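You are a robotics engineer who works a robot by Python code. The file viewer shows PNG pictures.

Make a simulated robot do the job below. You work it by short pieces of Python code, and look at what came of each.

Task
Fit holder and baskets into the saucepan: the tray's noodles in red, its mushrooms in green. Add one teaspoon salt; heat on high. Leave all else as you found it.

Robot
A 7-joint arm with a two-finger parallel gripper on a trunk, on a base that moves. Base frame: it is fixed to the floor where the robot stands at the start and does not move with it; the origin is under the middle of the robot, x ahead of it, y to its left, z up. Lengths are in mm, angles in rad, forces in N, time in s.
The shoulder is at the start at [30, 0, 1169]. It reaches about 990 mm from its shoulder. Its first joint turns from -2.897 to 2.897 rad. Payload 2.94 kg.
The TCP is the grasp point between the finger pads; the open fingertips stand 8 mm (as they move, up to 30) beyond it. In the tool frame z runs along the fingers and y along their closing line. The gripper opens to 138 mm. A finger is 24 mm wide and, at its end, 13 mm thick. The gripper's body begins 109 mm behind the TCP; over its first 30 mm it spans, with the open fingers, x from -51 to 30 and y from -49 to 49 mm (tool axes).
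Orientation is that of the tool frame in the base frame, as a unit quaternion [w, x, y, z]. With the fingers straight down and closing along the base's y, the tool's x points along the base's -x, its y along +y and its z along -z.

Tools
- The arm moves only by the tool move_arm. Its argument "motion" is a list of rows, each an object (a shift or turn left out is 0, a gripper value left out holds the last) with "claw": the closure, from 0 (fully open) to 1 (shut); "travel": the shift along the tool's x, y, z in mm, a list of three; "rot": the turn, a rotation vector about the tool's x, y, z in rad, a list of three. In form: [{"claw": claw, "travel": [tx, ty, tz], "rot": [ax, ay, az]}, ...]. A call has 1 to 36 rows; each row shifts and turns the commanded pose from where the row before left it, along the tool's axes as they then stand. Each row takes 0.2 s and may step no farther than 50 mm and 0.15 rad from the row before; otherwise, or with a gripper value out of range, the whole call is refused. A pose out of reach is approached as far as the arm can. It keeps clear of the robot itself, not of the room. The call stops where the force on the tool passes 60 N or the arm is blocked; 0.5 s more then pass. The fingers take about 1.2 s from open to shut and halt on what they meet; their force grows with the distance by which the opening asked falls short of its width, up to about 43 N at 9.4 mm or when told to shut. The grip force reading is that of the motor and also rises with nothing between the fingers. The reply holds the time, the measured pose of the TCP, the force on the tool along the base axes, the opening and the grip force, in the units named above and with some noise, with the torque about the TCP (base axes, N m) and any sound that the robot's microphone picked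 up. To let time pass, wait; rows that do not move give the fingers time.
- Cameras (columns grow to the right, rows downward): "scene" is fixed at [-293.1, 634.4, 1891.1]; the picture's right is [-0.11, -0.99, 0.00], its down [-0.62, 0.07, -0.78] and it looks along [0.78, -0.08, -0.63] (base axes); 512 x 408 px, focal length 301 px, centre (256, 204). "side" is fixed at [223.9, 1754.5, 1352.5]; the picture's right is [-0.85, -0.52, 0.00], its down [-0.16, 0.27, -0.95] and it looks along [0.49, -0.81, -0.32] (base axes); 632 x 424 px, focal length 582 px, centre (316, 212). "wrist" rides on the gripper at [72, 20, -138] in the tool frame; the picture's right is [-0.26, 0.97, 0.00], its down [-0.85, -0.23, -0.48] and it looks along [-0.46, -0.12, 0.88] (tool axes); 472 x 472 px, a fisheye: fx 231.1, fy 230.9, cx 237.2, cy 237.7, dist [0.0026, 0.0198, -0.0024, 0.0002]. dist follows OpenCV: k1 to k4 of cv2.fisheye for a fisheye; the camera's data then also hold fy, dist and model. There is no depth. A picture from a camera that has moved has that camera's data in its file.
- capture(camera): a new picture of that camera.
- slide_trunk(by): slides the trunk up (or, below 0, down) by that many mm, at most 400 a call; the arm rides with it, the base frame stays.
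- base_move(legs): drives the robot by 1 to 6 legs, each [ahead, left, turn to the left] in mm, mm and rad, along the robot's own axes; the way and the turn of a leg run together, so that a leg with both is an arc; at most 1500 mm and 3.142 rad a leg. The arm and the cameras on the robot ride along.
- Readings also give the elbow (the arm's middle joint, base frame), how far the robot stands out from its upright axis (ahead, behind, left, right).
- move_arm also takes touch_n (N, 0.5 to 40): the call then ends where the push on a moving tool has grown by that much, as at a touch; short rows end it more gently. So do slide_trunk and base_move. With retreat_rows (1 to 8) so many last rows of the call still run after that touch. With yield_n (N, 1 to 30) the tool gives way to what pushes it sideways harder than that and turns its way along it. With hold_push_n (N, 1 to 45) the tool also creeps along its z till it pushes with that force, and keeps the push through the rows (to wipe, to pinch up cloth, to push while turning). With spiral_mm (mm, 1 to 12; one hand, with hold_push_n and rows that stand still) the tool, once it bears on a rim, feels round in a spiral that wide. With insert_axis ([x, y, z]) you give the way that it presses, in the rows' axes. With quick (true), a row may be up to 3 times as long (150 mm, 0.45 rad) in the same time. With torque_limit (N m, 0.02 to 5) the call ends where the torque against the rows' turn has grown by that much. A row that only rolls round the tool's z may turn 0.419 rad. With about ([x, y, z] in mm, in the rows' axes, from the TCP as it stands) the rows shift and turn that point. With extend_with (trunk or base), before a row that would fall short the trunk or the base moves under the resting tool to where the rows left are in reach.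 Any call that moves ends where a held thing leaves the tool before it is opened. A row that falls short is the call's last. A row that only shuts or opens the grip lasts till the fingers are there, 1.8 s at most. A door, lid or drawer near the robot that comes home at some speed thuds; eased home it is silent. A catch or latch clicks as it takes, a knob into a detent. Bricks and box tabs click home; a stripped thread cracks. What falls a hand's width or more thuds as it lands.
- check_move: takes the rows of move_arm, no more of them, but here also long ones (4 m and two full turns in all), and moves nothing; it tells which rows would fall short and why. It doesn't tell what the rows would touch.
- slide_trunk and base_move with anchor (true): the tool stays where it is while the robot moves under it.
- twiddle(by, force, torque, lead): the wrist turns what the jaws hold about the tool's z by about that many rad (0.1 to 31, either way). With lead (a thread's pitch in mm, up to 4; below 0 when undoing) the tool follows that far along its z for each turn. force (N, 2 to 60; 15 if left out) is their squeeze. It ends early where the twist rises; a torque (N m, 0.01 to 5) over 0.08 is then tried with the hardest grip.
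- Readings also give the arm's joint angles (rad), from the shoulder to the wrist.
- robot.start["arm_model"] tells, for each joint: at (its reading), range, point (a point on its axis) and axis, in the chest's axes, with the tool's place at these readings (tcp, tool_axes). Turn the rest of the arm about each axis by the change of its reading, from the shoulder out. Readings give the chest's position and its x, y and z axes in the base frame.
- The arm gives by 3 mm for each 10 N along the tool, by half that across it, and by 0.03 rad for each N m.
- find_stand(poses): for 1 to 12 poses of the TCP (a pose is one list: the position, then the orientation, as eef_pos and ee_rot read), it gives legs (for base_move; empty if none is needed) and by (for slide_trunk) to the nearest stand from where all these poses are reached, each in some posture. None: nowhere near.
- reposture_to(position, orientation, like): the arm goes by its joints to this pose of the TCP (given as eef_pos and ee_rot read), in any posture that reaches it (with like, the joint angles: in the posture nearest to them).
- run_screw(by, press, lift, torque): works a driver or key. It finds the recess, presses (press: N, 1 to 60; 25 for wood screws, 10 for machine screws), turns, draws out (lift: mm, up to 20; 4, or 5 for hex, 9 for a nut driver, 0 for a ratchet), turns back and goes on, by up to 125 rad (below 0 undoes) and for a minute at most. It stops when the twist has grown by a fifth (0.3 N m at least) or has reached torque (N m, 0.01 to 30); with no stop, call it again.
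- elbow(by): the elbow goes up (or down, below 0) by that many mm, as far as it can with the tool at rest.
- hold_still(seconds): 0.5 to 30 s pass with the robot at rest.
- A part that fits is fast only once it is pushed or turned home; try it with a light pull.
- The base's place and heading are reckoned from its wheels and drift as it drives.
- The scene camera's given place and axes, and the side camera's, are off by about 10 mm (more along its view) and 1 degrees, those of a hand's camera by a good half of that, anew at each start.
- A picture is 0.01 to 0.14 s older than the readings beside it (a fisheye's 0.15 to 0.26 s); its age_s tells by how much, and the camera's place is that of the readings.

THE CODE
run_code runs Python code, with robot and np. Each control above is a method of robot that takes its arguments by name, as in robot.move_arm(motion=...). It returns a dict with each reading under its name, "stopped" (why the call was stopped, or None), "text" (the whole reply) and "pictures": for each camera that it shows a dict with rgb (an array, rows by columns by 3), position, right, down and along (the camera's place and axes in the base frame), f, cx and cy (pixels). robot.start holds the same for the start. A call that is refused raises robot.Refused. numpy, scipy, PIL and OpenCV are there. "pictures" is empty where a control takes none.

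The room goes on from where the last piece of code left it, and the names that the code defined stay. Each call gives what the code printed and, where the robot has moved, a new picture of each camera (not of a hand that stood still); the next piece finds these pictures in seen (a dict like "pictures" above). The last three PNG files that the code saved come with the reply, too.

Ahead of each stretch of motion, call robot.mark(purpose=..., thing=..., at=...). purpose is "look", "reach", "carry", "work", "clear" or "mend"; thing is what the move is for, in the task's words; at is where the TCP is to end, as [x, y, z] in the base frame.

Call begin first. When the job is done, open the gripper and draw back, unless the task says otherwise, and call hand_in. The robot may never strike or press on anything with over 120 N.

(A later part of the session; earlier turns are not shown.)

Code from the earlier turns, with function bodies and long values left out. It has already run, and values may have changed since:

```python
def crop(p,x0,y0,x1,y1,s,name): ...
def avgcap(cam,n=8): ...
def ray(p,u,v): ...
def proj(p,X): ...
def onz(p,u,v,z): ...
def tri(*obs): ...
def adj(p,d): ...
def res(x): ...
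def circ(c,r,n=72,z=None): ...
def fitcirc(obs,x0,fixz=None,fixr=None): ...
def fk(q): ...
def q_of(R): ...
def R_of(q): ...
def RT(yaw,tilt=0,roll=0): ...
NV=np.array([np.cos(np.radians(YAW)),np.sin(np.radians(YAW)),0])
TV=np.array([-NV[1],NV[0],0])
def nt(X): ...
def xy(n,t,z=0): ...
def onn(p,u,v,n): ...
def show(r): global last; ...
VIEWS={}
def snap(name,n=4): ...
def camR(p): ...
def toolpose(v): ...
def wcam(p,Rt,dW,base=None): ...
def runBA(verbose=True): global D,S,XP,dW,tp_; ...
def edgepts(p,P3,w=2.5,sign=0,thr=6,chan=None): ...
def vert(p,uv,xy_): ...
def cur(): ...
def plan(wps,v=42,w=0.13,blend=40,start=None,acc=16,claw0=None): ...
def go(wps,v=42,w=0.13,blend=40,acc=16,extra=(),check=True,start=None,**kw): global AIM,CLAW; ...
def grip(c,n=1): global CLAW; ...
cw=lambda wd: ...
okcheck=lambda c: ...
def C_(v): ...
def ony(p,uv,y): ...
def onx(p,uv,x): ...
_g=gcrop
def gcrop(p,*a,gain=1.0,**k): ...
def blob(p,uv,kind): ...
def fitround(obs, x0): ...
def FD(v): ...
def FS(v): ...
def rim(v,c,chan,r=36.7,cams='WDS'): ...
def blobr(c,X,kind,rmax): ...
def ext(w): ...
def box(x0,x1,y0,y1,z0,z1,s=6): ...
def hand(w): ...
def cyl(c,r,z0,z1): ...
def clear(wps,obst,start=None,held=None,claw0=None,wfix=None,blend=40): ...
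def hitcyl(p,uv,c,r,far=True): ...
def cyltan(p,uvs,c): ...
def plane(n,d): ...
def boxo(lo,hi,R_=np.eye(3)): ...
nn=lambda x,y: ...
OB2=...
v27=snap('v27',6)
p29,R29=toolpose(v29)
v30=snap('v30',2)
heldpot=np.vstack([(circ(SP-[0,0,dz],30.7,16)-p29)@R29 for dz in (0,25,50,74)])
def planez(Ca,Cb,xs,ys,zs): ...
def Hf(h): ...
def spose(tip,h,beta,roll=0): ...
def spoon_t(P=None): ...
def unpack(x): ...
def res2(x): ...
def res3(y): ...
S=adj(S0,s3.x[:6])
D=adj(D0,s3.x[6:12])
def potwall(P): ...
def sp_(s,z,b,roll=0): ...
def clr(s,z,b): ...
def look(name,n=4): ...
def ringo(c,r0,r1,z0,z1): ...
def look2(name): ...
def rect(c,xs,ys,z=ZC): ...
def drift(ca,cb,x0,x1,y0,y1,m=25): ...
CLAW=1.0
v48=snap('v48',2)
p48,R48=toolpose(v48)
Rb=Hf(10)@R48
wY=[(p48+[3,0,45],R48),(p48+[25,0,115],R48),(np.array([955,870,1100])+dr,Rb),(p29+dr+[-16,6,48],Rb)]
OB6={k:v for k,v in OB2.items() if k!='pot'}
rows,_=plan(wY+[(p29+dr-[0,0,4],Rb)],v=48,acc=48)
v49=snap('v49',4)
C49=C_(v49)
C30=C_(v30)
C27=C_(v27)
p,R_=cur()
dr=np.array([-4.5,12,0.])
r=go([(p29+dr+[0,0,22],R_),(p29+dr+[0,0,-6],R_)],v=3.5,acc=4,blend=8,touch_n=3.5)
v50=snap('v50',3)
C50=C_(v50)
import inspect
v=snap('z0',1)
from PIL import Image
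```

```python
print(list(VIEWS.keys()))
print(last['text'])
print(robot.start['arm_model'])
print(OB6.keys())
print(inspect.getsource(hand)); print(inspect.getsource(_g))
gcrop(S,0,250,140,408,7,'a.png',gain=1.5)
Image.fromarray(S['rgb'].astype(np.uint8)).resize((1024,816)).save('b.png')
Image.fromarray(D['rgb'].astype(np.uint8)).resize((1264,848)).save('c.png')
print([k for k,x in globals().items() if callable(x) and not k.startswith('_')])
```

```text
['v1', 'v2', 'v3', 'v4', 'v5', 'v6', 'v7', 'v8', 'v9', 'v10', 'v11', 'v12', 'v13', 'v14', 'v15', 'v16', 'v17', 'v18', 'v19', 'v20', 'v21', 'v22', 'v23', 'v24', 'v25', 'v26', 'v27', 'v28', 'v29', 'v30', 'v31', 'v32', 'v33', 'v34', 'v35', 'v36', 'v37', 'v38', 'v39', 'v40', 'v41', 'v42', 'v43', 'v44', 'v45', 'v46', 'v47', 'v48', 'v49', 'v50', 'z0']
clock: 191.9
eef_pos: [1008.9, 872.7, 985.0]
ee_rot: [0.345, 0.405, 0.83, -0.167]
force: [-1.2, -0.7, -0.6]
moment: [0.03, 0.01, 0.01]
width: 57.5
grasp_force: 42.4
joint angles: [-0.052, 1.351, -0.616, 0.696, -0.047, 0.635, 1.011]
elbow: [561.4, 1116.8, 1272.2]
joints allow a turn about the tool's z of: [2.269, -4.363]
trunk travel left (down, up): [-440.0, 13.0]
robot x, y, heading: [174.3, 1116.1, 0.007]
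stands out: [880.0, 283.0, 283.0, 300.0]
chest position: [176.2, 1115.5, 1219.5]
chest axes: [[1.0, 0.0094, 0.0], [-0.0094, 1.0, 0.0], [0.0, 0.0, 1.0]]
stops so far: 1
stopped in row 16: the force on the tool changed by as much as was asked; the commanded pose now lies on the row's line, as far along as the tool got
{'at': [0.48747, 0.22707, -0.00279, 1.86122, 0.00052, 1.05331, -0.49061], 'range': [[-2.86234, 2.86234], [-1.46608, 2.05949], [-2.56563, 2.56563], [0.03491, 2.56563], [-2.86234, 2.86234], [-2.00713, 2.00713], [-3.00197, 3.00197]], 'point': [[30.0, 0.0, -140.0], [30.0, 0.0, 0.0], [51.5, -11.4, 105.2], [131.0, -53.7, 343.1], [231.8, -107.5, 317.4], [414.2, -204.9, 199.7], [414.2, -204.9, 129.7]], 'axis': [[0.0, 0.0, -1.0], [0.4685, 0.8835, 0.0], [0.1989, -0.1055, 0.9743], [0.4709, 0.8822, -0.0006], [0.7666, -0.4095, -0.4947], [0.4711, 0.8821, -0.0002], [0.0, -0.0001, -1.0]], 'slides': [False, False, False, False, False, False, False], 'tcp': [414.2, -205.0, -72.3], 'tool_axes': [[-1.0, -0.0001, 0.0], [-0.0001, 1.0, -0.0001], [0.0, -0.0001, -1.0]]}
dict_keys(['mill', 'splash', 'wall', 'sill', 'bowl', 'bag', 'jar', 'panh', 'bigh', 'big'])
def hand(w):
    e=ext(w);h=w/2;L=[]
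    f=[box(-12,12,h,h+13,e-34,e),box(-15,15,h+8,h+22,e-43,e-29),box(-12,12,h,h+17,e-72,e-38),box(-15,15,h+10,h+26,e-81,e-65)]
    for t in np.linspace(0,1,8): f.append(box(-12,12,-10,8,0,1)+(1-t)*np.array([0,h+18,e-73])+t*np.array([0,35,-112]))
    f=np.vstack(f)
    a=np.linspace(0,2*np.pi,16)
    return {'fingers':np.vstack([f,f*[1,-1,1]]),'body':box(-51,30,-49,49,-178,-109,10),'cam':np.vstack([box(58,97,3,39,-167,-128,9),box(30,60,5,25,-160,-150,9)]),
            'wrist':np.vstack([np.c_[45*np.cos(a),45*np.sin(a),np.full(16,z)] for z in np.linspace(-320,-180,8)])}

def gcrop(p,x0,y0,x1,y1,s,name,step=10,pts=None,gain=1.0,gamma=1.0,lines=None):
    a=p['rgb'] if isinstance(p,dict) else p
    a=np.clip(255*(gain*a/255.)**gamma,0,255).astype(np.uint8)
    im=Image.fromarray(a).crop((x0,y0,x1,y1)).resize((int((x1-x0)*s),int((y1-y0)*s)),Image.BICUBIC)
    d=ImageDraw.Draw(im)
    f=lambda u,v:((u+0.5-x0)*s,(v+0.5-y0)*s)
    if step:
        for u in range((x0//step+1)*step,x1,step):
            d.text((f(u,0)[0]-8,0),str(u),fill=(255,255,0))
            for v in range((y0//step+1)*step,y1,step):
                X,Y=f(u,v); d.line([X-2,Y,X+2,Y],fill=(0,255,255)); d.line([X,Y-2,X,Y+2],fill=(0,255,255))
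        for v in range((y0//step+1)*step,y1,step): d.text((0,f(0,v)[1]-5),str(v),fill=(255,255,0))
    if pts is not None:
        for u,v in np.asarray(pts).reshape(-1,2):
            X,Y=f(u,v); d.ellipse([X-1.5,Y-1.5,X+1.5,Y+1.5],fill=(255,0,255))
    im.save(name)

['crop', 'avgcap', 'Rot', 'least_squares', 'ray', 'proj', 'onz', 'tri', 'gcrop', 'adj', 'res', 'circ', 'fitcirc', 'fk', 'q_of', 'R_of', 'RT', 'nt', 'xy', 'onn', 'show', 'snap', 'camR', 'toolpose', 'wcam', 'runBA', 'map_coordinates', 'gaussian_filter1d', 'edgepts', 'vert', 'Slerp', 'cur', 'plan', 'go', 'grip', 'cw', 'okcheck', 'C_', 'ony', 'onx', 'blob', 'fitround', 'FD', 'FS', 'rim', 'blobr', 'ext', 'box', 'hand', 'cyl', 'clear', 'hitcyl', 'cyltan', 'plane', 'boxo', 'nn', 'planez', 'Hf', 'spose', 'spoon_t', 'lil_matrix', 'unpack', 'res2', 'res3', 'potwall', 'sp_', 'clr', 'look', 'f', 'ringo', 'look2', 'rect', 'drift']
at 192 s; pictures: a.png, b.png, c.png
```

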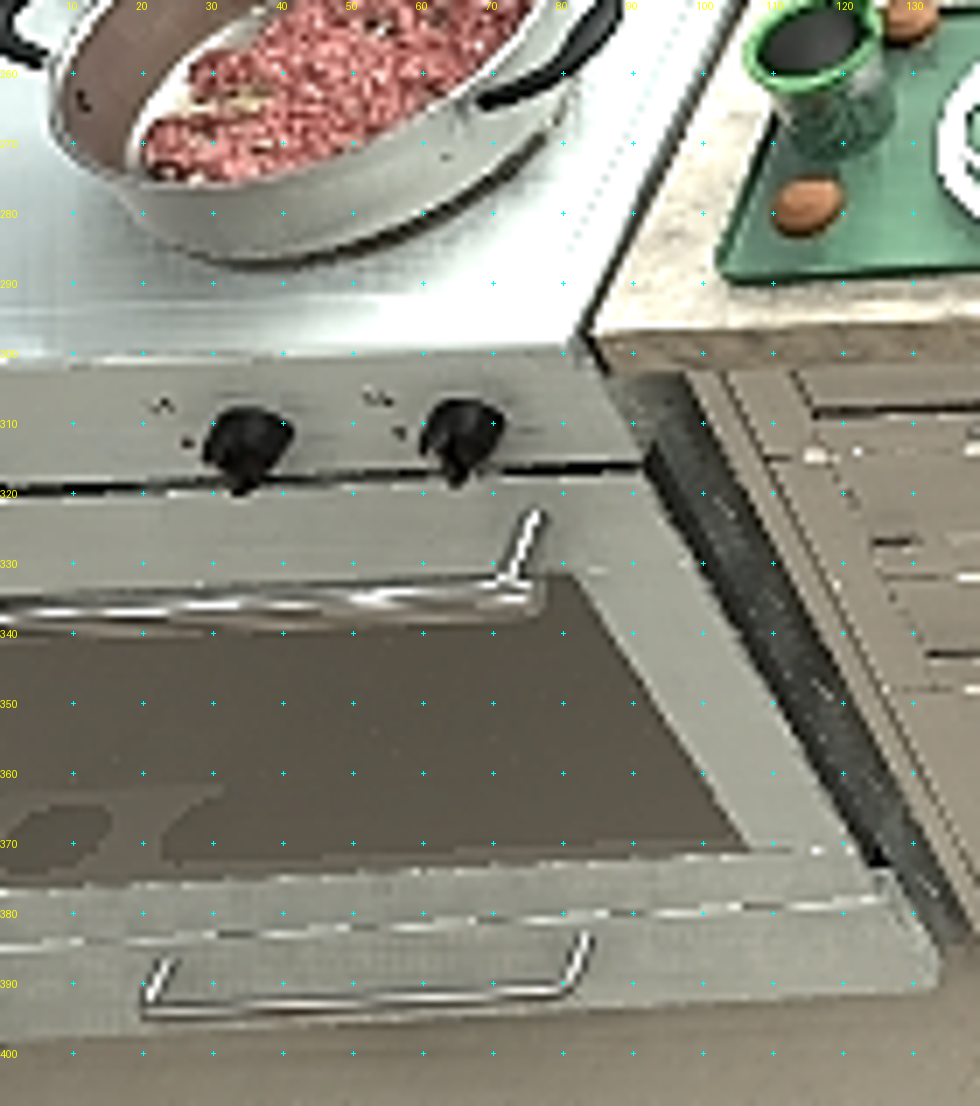

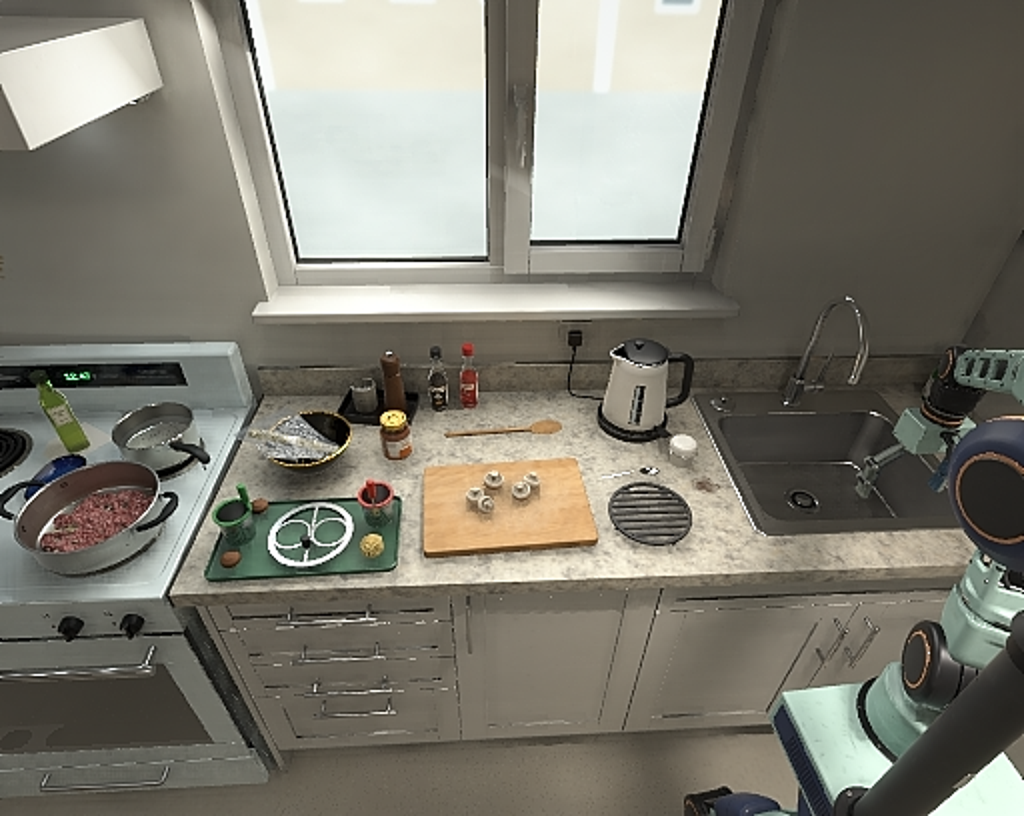

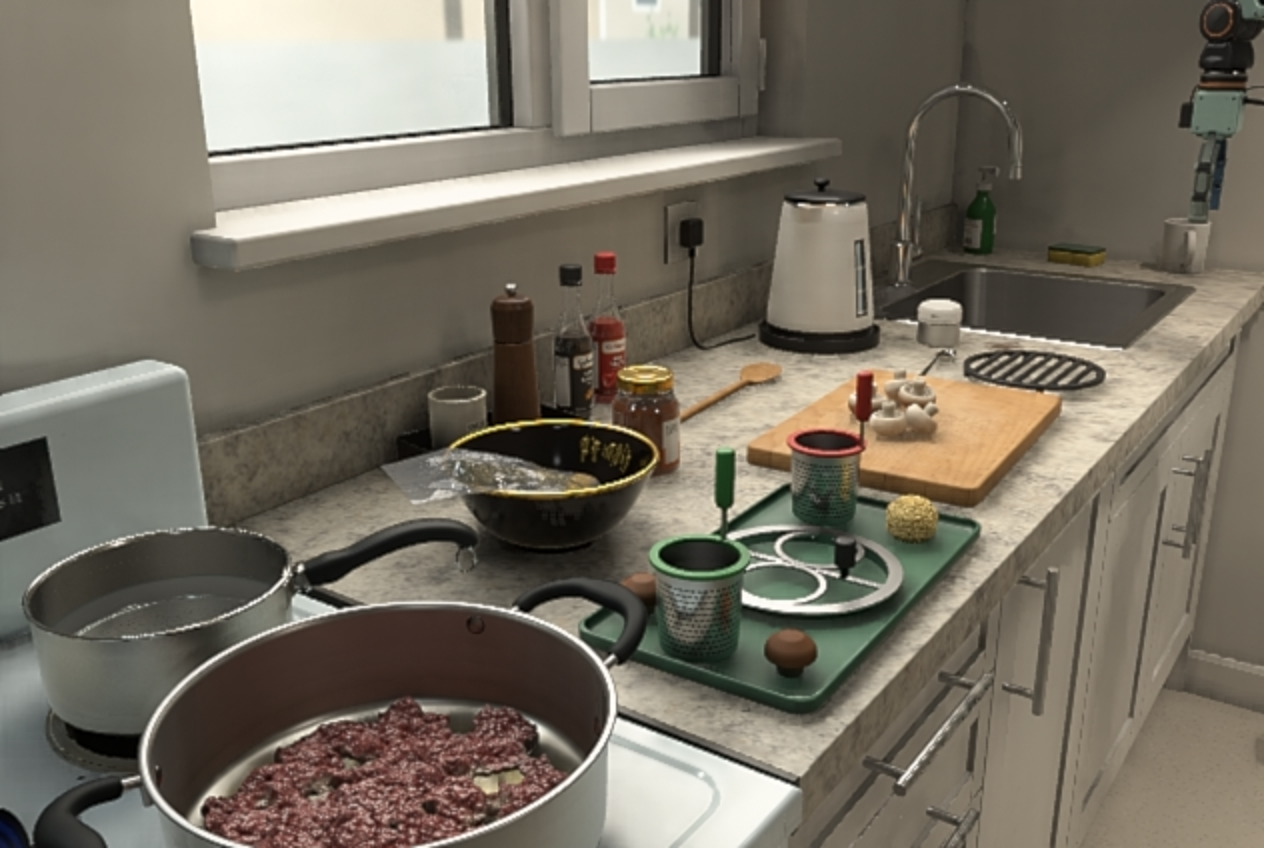

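```python
tg={'k1':[455,1270,845],'k2':[460,1390,845],'behind':[-500,1150,100]}
for n,v in VIEWS.items():
    try: c=C_(v)
    except Exception as e: print(n,e); continue
    o=np.array(c['position']);a=np.array(c['along'])
    print(n,o,a.round(2),[int(np.degrees(np.arccos(a@(np.array(t)-o)/np.linalg.norm(np.array(t)-o)))) for t in tg.values()], v['r']['robot x, y, heading'])
```

```text
v1 [ 519.1  989.  1292.2] [ 0.5 -0.1 -0.9] [52, 58, 69] [174.5, 1170.4, 0.0]
v2 [ 439.2  951.7 1138.7] [ 0.6 -0.1 -0.8] [62, 69, 81] [174.5, 1170.3, 0.0]
v3 [ 446.3  950.3 1096.9] [ 0.6 -0.1 -0.8] [66, 72, 82] [174.5, 1170.3, 0.0]
v4 [ 745.9 1291.3 1200.9] [ 0.6  0.1 -0.8] [77, 75, 86] [174.5, 1170.3, 0.0]
v5 [ 746.  1293.6 1173. ] [ 0.6  0.1 -0.8] [79, 78, 87] [174.5, 1170.3, 0.0]
v6 [ 746.  1293.6 1173. ] [ 0.6  0.1 -0.8] [79, 78, 87] [174.5, 1170.3, 0.0]
v7 [ 437.4  822.5 1087.8] [ 0.6 -0.1 -0.8] [73, 77, 83] [174.5, 1170.3, 0.0]
v8 [ 437.5  822.4 1190. ] [ 0.6 -0.1 -0.8] [66, 71, 80] [174.5, 1170.3, 0.0]
v9 [ 436.   822.9 1082.1] [ 0.6 -0.1 -0.8] [73, 78, 83] [174.5, 1170.3, 0.0]
v10 [ 525.1  810.2 1156. ] [ 0.6 -0.1 -0.8] [75, 78, 83] [174.5, 1170.3, 0.0]
v11 [ 525.2  809.9 1156. ] [ 0.6 -0.1 -0.8] [74, 78, 83] [174.5, 1170.3, 0.0]
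v12 [ 495.3  760.7 1185.5] [ 0.6  0.2 -0.8] [56, 59, 76] [174.5, 1170.3, 0.0]
v13 [ 756.2 1414.7 1283.8] [ 0.6 -0.2 -0.8] [68, 70, 81] [174.5, 1170.3, 0.0]
v14 [ 756.5 1416.1 1202.9] [ 0.6 -0.2 -0.8] [73, 75, 82] [174.5, 1170.3, 0.0]
v15 [ 604.5 1086.4 1102.5] [ 0.4 -0.3 -0.9] [70, 78, 73] [174.5, 1170.3, 0.0]
v16 [ 593.8 1068.7 1100.9] [ 0.5 -0.2 -0.9] [68, 75, 75] [174.5, 1170.3, 0.0]
v17 [ 618.6 1139.6 1171.3] [-0.1 -0.5 -0.9] [50, 64, 46] [174.5, 1170.3, 0.0]
v18 [ 459.6 1100.4 1096.7] [ 0.4 -0.2 -0.9] [52, 65, 70] [174.5, 1170.3, 0.0]
v19 [ 618.4 1142.2 1169.1] [-0.1 -0.5 -0.9] [50, 64, 46] [174.5, 1170.3, 0.0]
v20 [ 618.3 1142.3 1169.4] [-0.1 -0.5 -0.9] [50, 64, 46] [174.5, 1170.3, 0.0]
v21 [ 543.6 1143.2 1167.8] [ 0.3 -0.7 -0.7] [73, 86, 75] [174.5, 1170.3, 0.0]
v22 [ 809.8 1310.  1262.4] [ 0.7 -0.3 -0.7] [84, 88, 91] [174.5, 1170.3, 0.0]
v23 [ 807.1 1306.  1184.3] [ 0.7 -0.3 -0.7] [89, 93, 93] [174.5, 1170.3, 0.0]
v24 [ 807.  1307.7 1183.8] [ 0.7 -0.3 -0.7] [89, 93, 93] [174.5, 1170.3, 0.0]
v25 [ 810.2  949.8 1271.7] [ 0.1 -0.8 -0.5] [96, 104, 79] [174.5, 1170.3, 0.0]
v26 [ 823.6  889.1 1273.1] [ 0.1 -0.8 -0.5] [100, 107, 80] [187.6, 1109.5, 0.0]
v27 [ 905.  1031.  1068.9] [ 0.5 -0.8 -0.2] [130, 138, 108] [187.6, 1109.5, 0.0]
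v28 [ 933.7  991.9 1037.5] [ 0.5 -0.8 -0.3] [133, 140, 108] [187.6, 1109.5, 0.0]
v29 [ 935.8  992.8 1037. ] [ 0.5 -0.8 -0.3] [133, 140, 108] [187.6, 1109.5, 0.0]
v30 [ 926.1  997.5 1079.2] [ 0.5 -0.8 -0.3] [130, 137, 107] [187.6, 1109.5, 0.0]
v31 [ 566.2 1019.6 1038.5] [ 0.3 -0.9 -0.3] [127, 136, 98] [187.6, 1109.5, 0.0]
v32 [ 564.5 1019.5 1037.6] [ 0.3 -0.9 -0.3] [127, 136, 98] [187.6, 1109.5, 0.0]
v33 [ 677.5  464.9 1201.6] [ 0.1 -0.4 -0.9] [94, 96, 72] [147.7, 930.6, 0.0]
v34 [ 690.   344.9 1129.4] [ 0.1 -0.4 -0.9] [96, 98, 73] [147.7, 930.3, 0.0]
v35 [ 688.2  341.6 1088.2] [ 0.1 -0.4 -0.9] [100, 101, 75] [147.7, 930.3, 0.0]
v36 [ 689.1  342.6 1087.4] [ 0.1 -0.4 -0.9] [100, 101, 75] [147.7, 930.3, 0.0]
v37 [ 592.5  821.4 1281.9] [ 0.2  0.6 -0.8] [26, 27, 58] [175.4, 1129.9, 0.003]
v38 [ 590.9  819.7 1194.9] [ 0.2  0.6 -0.8] [31, 33, 59] [175.5, 1130.2, 0.003]
v39 [ 592.5  838.8 1182.5] [ 0.2  0.5 -0.9] [35, 38, 57] [175.5, 1130.3, 0.003]
v40 [ 629.2 1038.8 1161.4] [ 0.1 -0.4 -0.9] [64, 74, 56] [175.5, 1130.2, 0.003]
v41 [ 640.5 1306.5 1201.8] [ 0.4  0.1 -0.9] [54, 51, 72] [175.5, 1130.2, 0.003]
v42 [ 685.1 1310.8 1218.1] [ 0.2  0.1 -1. ] [42, 39, 57] [175.5, 1130.3, 0.003]
v43 [ 885.4 1305.2 1240.6] [-0.6  0.1 -0.8] [14, 8, 18] [175.5, 1130.2, 0.003]
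v44 [ 692.1  369.3 1196.7] [ 0.1 -0.4 -0.9] [93, 95, 72] [150.7, 922.2, 0.009]
v45 [ 693.1  343.9 1086.1] [ 0.1 -0.4 -0.9] [100, 101, 75] [150.7, 921.9, 0.009]
v46 [ 542.2 1058.6 1108.5] [ 0.3 -0.9 -0.3] [113, 124, 95] [174.2, 1115.8, 0.007]
v47 [ 564.6 1027.  1037.6] [ 0.3 -0.9 -0.3] [126, 135, 97] [174.3, 1116.1, 0.007]
v48 [ 564.5 1026.2 1040.2] [ 0.3 -0.9 -0.3] [126, 135, 97] [174.3, 1116.1, 0.007]
v49 [ 921.  1008.2 1082.7] [ 0.5 -0.8 -0.3] [129, 136, 107] [174.3, 1116.1, 0.007]
v50 [ 932.4 1004.9 1038.1] [ 0.5 -0.8 -0.3] [132, 139, 108] [174.3, 1116.1, 0.007]
z0 [ 932.4 1004.9 1038.1] [ 0.5 -0.8 -0.3] [132, 139, 108] [174.3, 1116.1, 0.007]
at 192 s; pictures: none, as the robot has not moved
```

```python
print(NV,TV)
for n,f_ in (('v17','a.png'),('v37','b.png'),('v43','c.png')):
    c=C_(VIEWS[n])
    pts=[[x,y,0] for x in (-300,-600,-900) for y in range(300,1900,100)]
    gcrop(c,0,0,472,472,2.2,f_,step=0,pts=proj(c,np.array(pts,float)),gain=1.3,gamma=0.8)
```

```text
[ 1.  -0.1  0. ] [0.1 1.  0. ]
at 192 s; pictures: a.png, b.png, c.png
```

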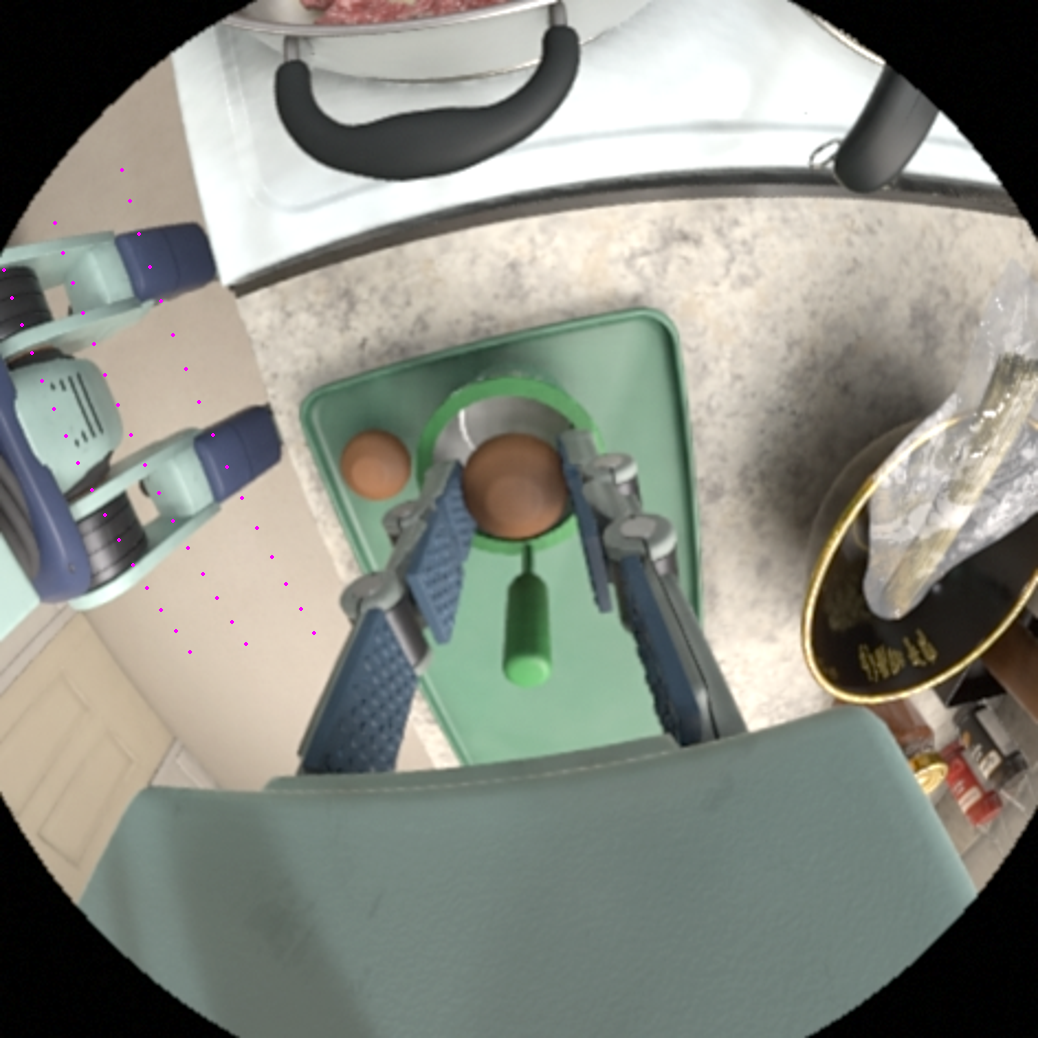

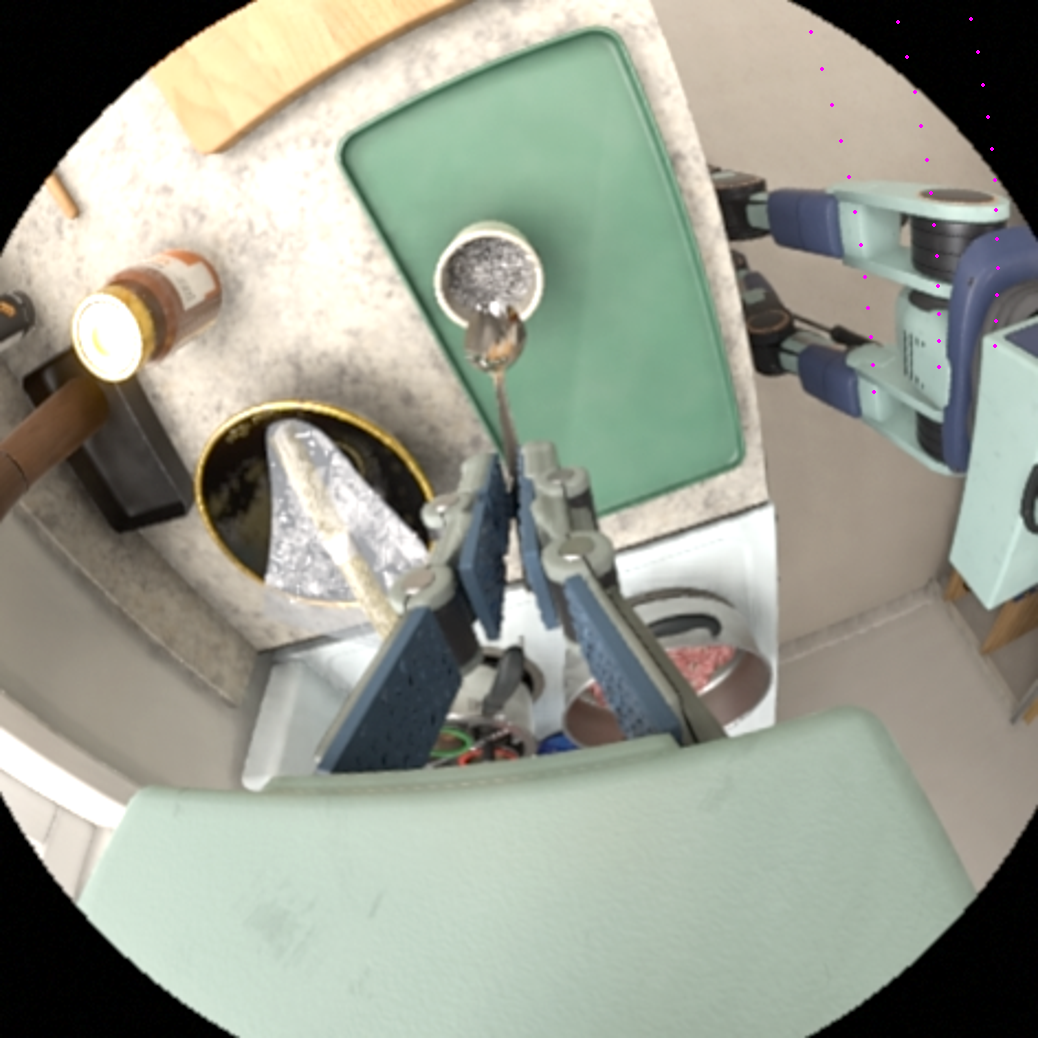

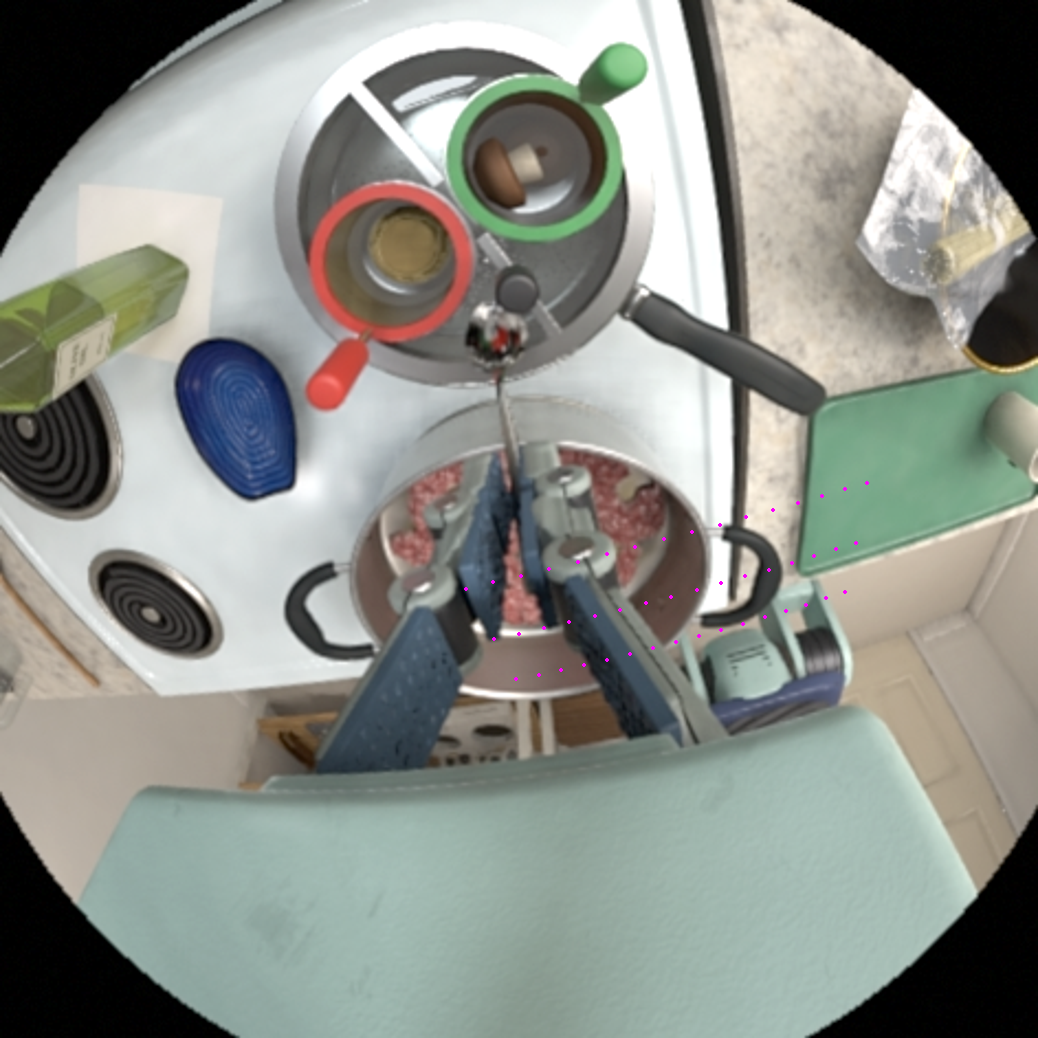

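```python
c=C_(VIEWS['v43']);gcrop(c,190,20,300,120,9,'a.png',step=0,gain=1.4,gamma=0.8)
ims=[VIEWS[n]['W']['rgb'].astype(np.uint8) for n in ('v19','v20','v21','v22','v23','v24')]
Image.fromarray(np.vstack([np.hstack(ims[:3]),np.hstack(ims[3:])])).save('b.png')
ims=[VIEWS[n]['W']['rgb'].astype(np.uint8) for n in ('v41','v42')]
Image.fromarray(np.hstack(ims)).resize((1888,944),Image.BICUBIC).save('c.png')
```

```text
at 192 s; pictures: a.png, b.png, c.png
```

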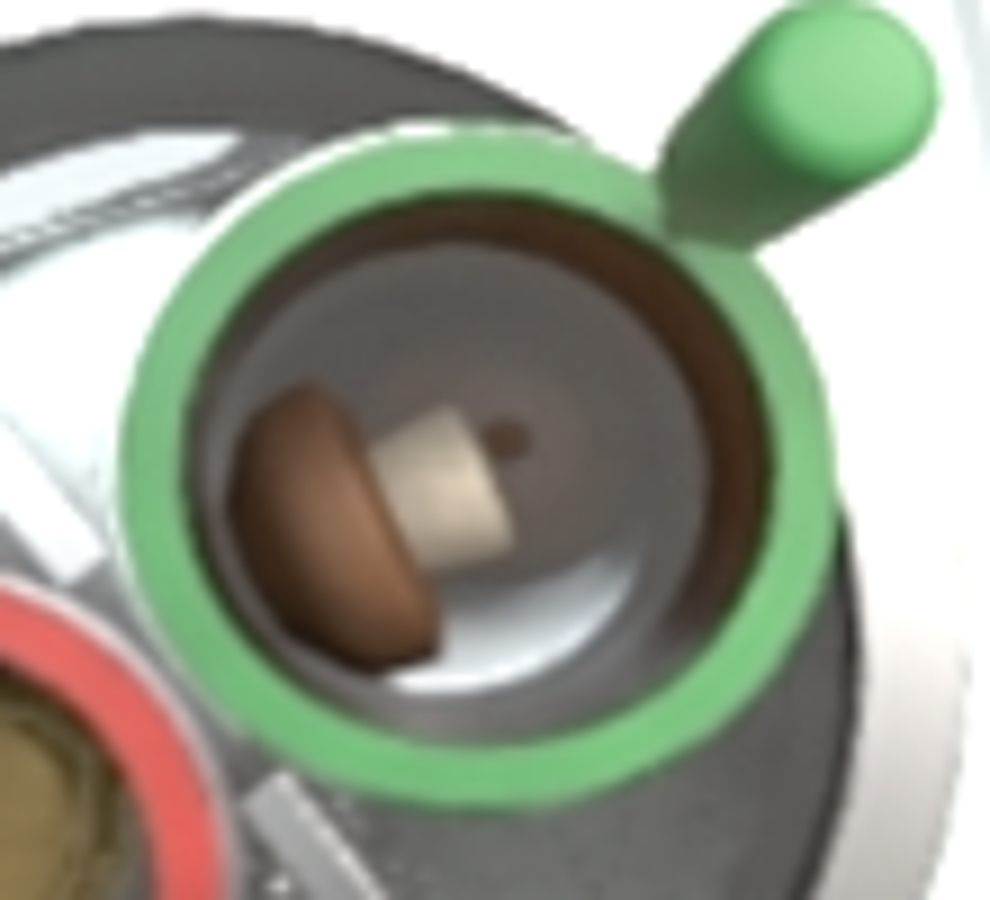

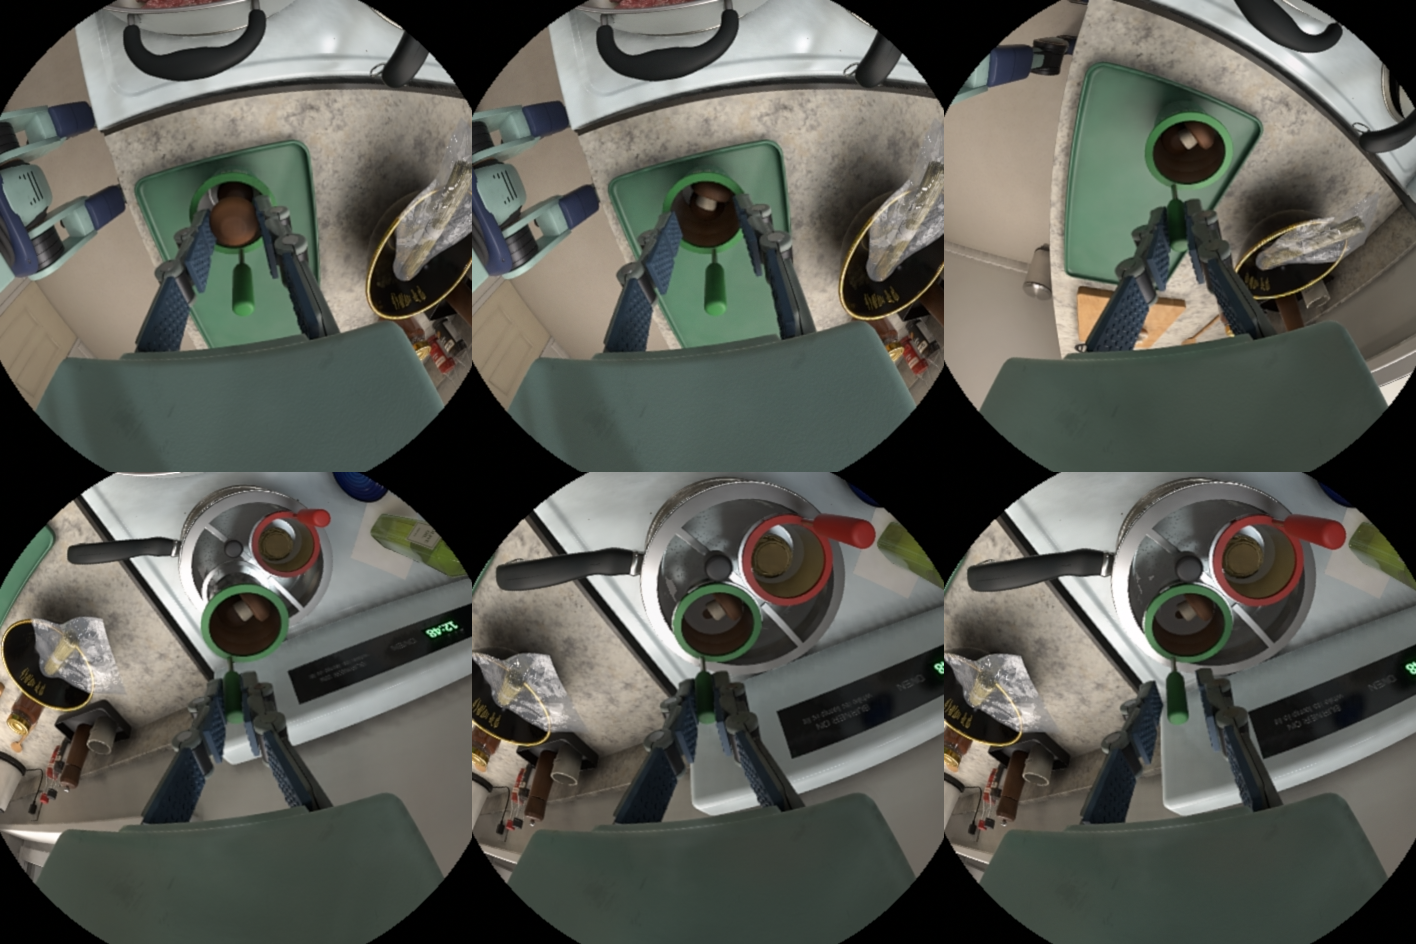

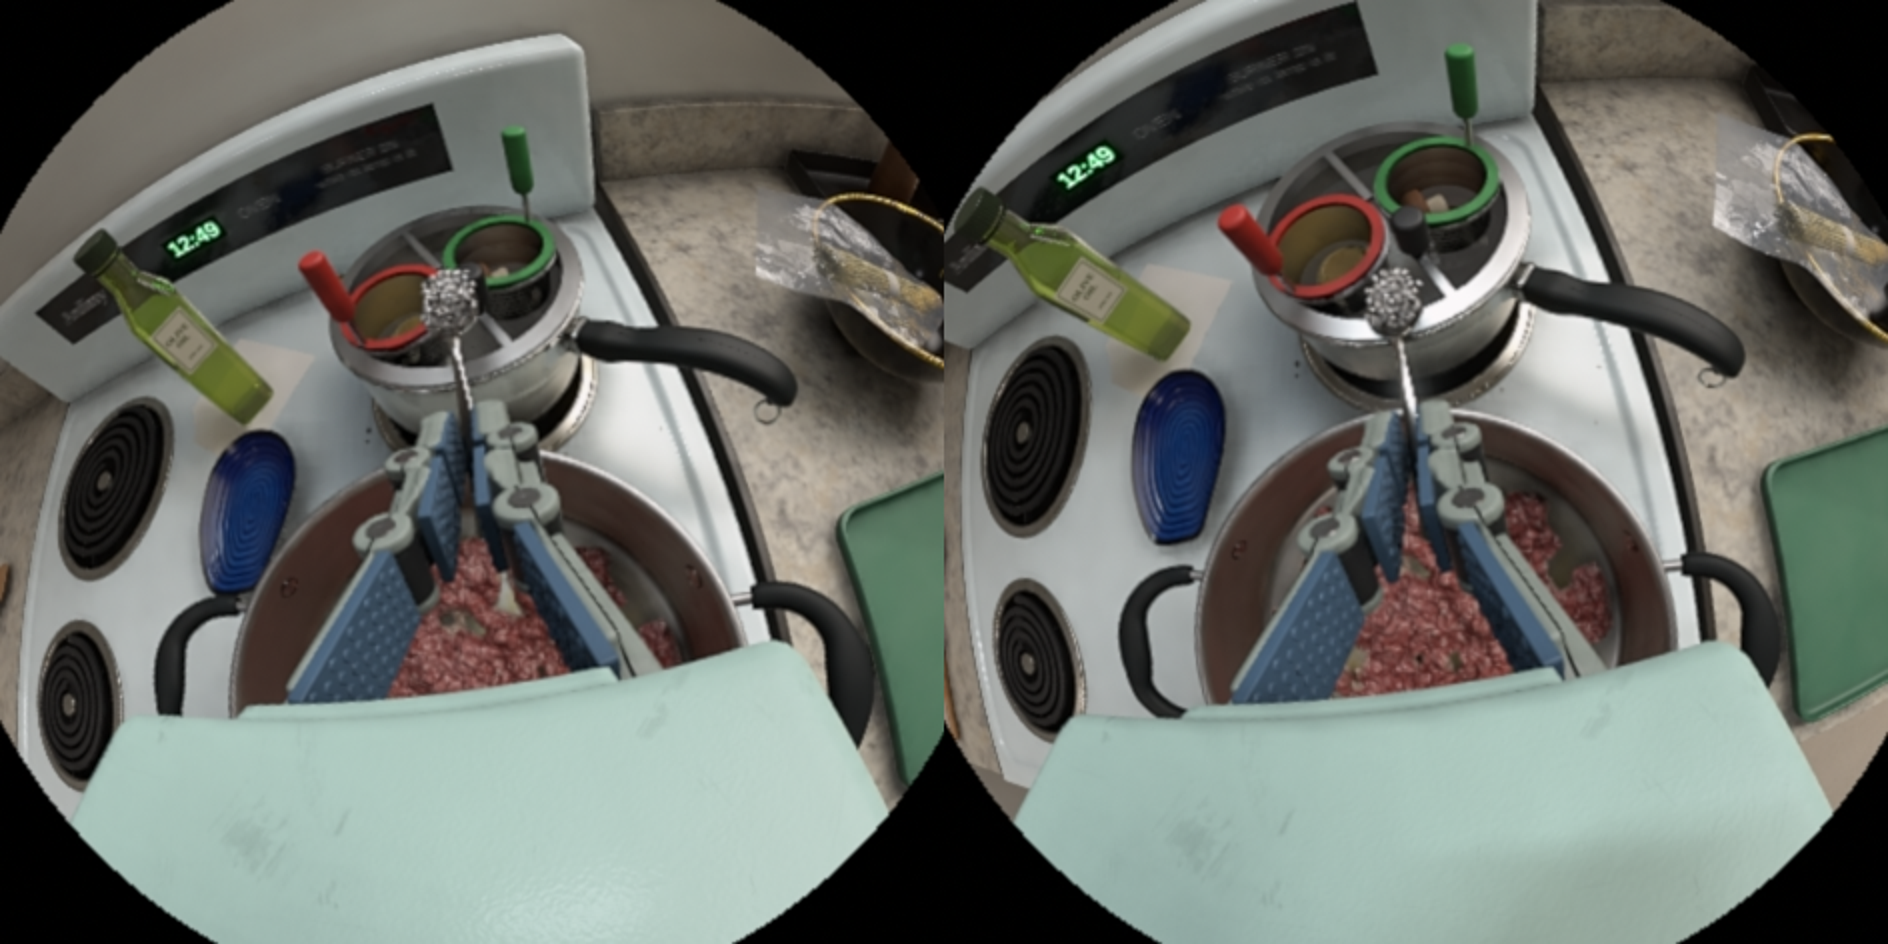

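```python
p0,R0=cur()
z=R0[:,2]
w1=p0-70*z+np.array([0,0,4]); w2=p0-140*z+np.array([0,0,18])
wps=[(w1,R0,cw(72)),(w2,R0,cw(72))]
print(w1,w2,clear(wps,OB6,wfix=72))
rows,_=plan(wps,claw0=cw(72));print(robot.check_move(motion=rows)['text'])
# the ride with the base
OBb=dict(OB6);OBb['gh']=cyl((907,1268),12,900,1087);OBb['rh']=cyl((837,1391),12,900,1087)
print(clear([(w2+np.array([-434,100,0]),R0,cw(72))],OBb,start=(w2,R0),wfix=72))
np.set_printoptions(precision=4);print(NV,TV,np.degrees(np.arctan2(NV[1],NV[0])));np.set_printoptions(precision=1)
```

```text
[ 977.9  911.2 1038. ] [ 947.3  950.3 1101.4] {'mill': (16.9, 'fingers', 0.0), 'splash': (16.1, 'fingers', 0.0), 'wall': (29.0, 'fingers', 0.0), 'sill': (55.8, 'body', 0.25), 'bowl': (12.3, 'cam', 0.0), 'bag': (40.9, 'cam', 0.05), 'jar': (99.9, 'fingers', 0.0), 'panh': (148.5, 'cam', 0.65), 'bigh': (264.6, 'cam', 0.95), 'big': (244.1, 'cam', 0.95)}
every row is in reach
{'mill': (114.8, 'fingers', 0.0), 'splash': (120.7, 'fingers', 0.0), 'wall': (97.1, 'fingers', 0.0), 'sill': (73.8, 'fingers', 0.0), 'bowl': (76.0, 'fingers', 0.44), 'bag': (62.2, 'fingers', 0.4), 'jar': (126.7, 'fingers', 0.12), 'panh': (99.0, 'cam', 0.32), 'bigh': (103.1, 'cam', 0.67), 'big': (138.5, 'cam', 0.63), 'gh': (155.1, 'cam', 0.0), 'rh': (252.9, 'cam', 0.18)}
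[ 0.9976 -0.0698  0.    ] [0.0698 0.9976 0.    ] -4.0
at 192 s; pictures: scene, wrist, side
```

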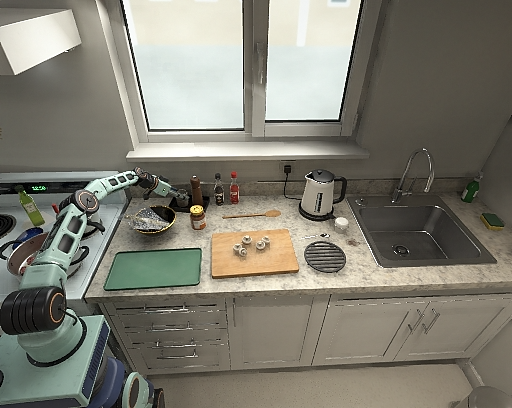

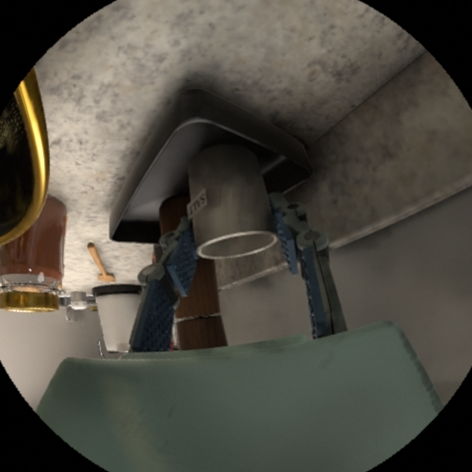

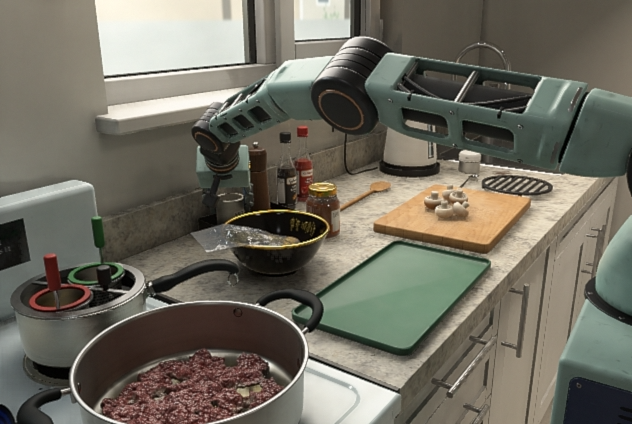

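```python
robot.mark(purpose='clear',thing='salt',at=w2.round().tolist())
r=grip(cw(72))
if r['width']>66:
    r=go(wps)
    v=snap('v51',2)
```

```text
stopped: None | t 192.6 | pos [1009.   872.7  984.9] nt [945.7 941.  984.9] | q [0.345, 0.405, 0.83, -0.167] | F [-0.4, -0.7, -0.2] M [-0.01, 0.01, 0.04] | w 71.4 gf 0.3
['mean force: [-0.29, -0.16, 0.04]', "joints allow a turn about the tool's z of: [2.269, -4.363]", 'stops so far: 1']
6 rows; every row is in reach
stopped: None | t 194.2 | pos [ 945.7  948.9 1101.3] nt [ 877.2 1012.6 1101.3] | q [0.342, 0.405, 0.831, -0.168] | F [0.1, -0.2, 0.1] M [0.03, 0.01, 0.01] | w 71.4 gf 0.1
["joints allow a turn about the tool's z of: [2.443, -4.538]", 'stops so far: 1']
  err [-1.5 -0.8 -0.2] [0.02 0.39 0.04] joints [-0.332, 0.974, -0.698, 1.187, -0.099, 0.602, 1.025]
at 194 s; pictures: scene, wrist, side
```

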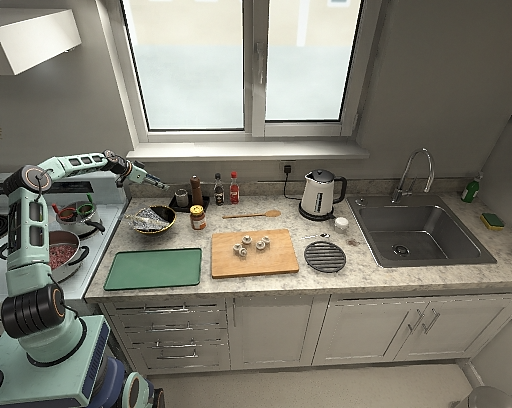

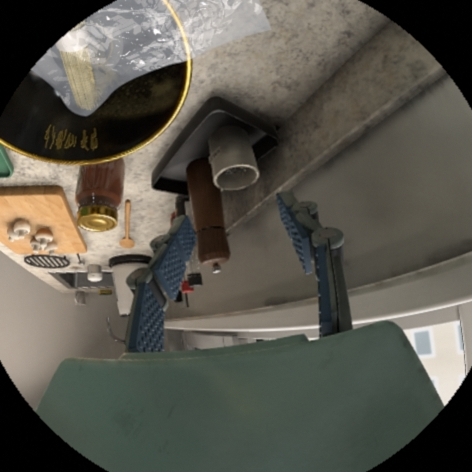

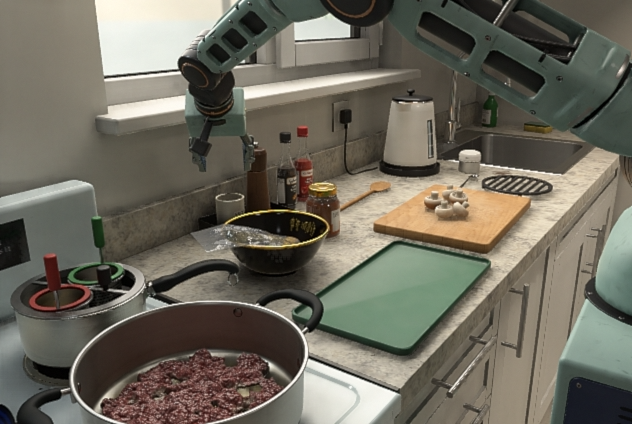

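```python
p0,R0=cur()
Rk=RT(-4,90)
for sh in ([-434,100,0],[-480,140,0],[-520,140,0],[-480,200,0]):
    sh=np.array(sh,float)
    wp=[(np.array([385,1250,975.])-sh,RT(-18,70),cw(50)),(np.array([360,1335,850.])-sh,Rk,cw(40))]
    rows,_=plan(wp);print(sh,len(rows),robot.check_move(motion=rows)['text'])
    for k in ([430,1281,845],[436,1401,845]):
        for sg in (1,-1):
            wq=wp+[(np.array(k)-sh,Rk,cw(40)),(np.array(k)-sh,RT(-4,90,sg*75),1),(np.array(k)-sh,RT(-4,90,sg*150),1)]
            rows,_=plan(wq,v=100,w=0.3,acc=60);print('   ',k,sg,len(rows),robot.check_move(motion=rows)['text'][:200])
    print(clear([(p0+sh,R0,cw(72))],OBb,wfix=72))
```

```text
[-434.  100.    0.] 13 every row is in reach
    [430, 1281, 845] 1 15 every row is in reach
    [430, 1281, 845] -1 15 every row is in reach
    [436, 1401, 845] 1 16 every row is in reach
    [436, 1401, 845] -1 16 every row is in reach
{'mill': (115.0, 'fingers', 0.0), 'splash': (121.8, 'fingers', 0.0), 'wall': (98.7, 'fingers', 0.0), 'sill': (75.2, 'fingers', 0.0), 'bowl': (75.9, 'fingers', 0.56), 'bag': (62.1, 'fingers', 0.39), 'jar': (125.7, 'fingers', 0.12), 'panh': (99.5, 'cam', 0.32), 'bigh': (103.5, 'cam', 0.67), 'big': (139.4, 'cam', 0.65), 'gh': (156.4, 'cam', 0.0), 'rh': (254.1, 'cam', 0.18)}
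[-480.  140.    0.] 12 every row is in reach
    [430, 1281, 845] 1 15 every row is in reach
    [430, 1281, 845] -1 15 every row is in reach
    [436, 1401, 845] 1 15 every row is in reach
    [436, 1401, 845] -1 15 every row is in reach
{'mill': (115.2, 'fingers', 0.0), 'splash': (121.7, 'fingers', 0.0), 'wall': (98.6, 'fingers', 0.0), 'sill': (75.2, 'fingers', 0.0), 'bowl': (75.9, 'fingers', 0.48), 'bag': (59.6, 'fingers', 0.36), 'jar': (128.3, 'fingers', 0.08), 'panh': (98.7, 'cam', 0.28), 'bigh': (90.6, 'fingers', 0.88), 'big': (132.3, 'cam', 0.58), 'gh': (156.1, 'cam', 0.0), 'rh': (249.0, 'cam', 0.19)}
[-520.  140.    0.] 12 every row is in reach
    [430, 1281, 845] 1 15 every row is in reach
    [430, 1281, 845] -1 15 every row is in reach
    [436, 1401, 845] 1 15 every row is in reach
    [436, 1401, 845] -1 15 every row is in reach
{'mill': (115.2, 'fingers', 0.0), 'splash': (121.8, 'fingers', 0.0), 'wall': (98.7, 'fingers', 0.0), 'sill': (75.3, 'fingers', 0.0), 'bowl': (75.9, 'fingers', 0.46), 'bag': (60.3, 'fingers', 0.32), 'jar': (127.4, 'fingers', 0.09), 'panh': (98.9, 'cam', 0.25), 'bigh': (96.5, 'fingers', 0.81), 'big': (134.7, 'cam', 0.53), 'gh': (156.2, 'cam', 0.0), 'rh': (251.0, 'cam', 0.16)}
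[-480.  200.    0.] 12 every row is in reach
    [430, 1281, 845] 1 15 every row is in reach
    [430, 1281, 845] -1 15 every row is in reach
    [436, 1401, 845] 1 15 every row is in reach
    [436, 1401, 845] -1 15 every row is in reach
{'mill': (115.6, 'fingers', 0.0), 'splash': (121.6, 'fingers', 0.0), 'wall': (98.5, 'fingers', 0.0), 'sill': (75.1, 'fingers', 0.0), 'bowl': (75.9, 'fingers', 0.42), 'bag': (58.9, 'fingers', 0.41), 'jar': (131.9, 'fingers', 0.03), 'panh': (80.6, 'fingers', 0.56), 'bigh': (58.9, 'fingers', 0.88), 'big': (114.6, 'fingers', 0.89), 'gh': (155.3, 'cam', 0.02), 'rh': (236.9, 'cam', 0.23)}
at 194 s; pictures: scene, wrist, side
```

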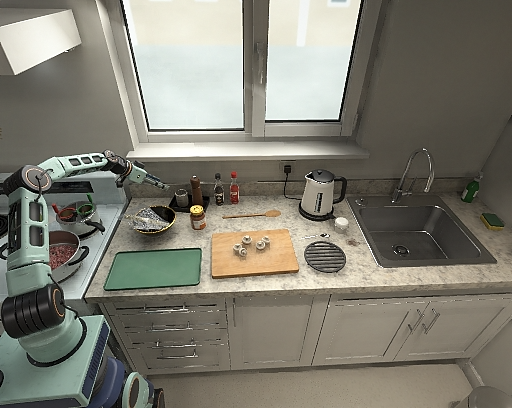

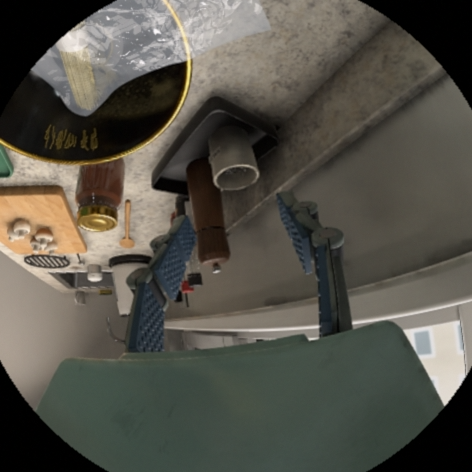

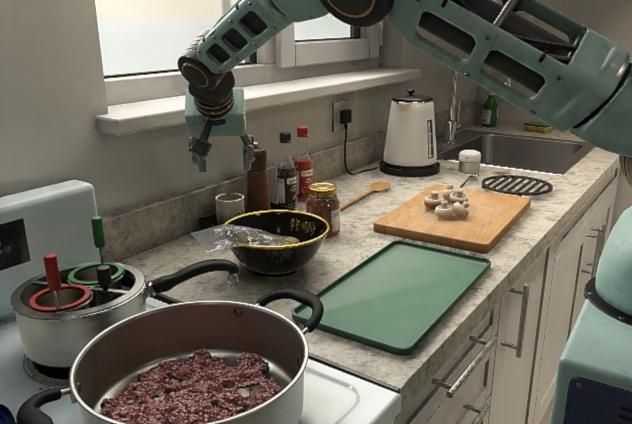

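```python
a=onz(C_(VIEWS['v37']),937/2.2,580/2.2,0);b=onz(C_(VIEWS['v17']),80/2.2,610/2.2,0);c=onz(C_(VIEWS['v37']),947/2.2,598/2.2,0)
print(a,b,c)
if max(a[0],b[0])<-1100:
    robot.mark(purpose='reach',thing='stove knob',at=[466,1089,1101])
    r=robot.base_move(legs=[[-479,143,0]]);show(r);print(r['text'])
    v=snap('v52',3)
```

```text
[-790.2 3092.4    0. ] [-1399.3   572.9     0. ] [-917.4 3329.9    0. ]
at 194 s; pictures: none, as the robot has not moved
```

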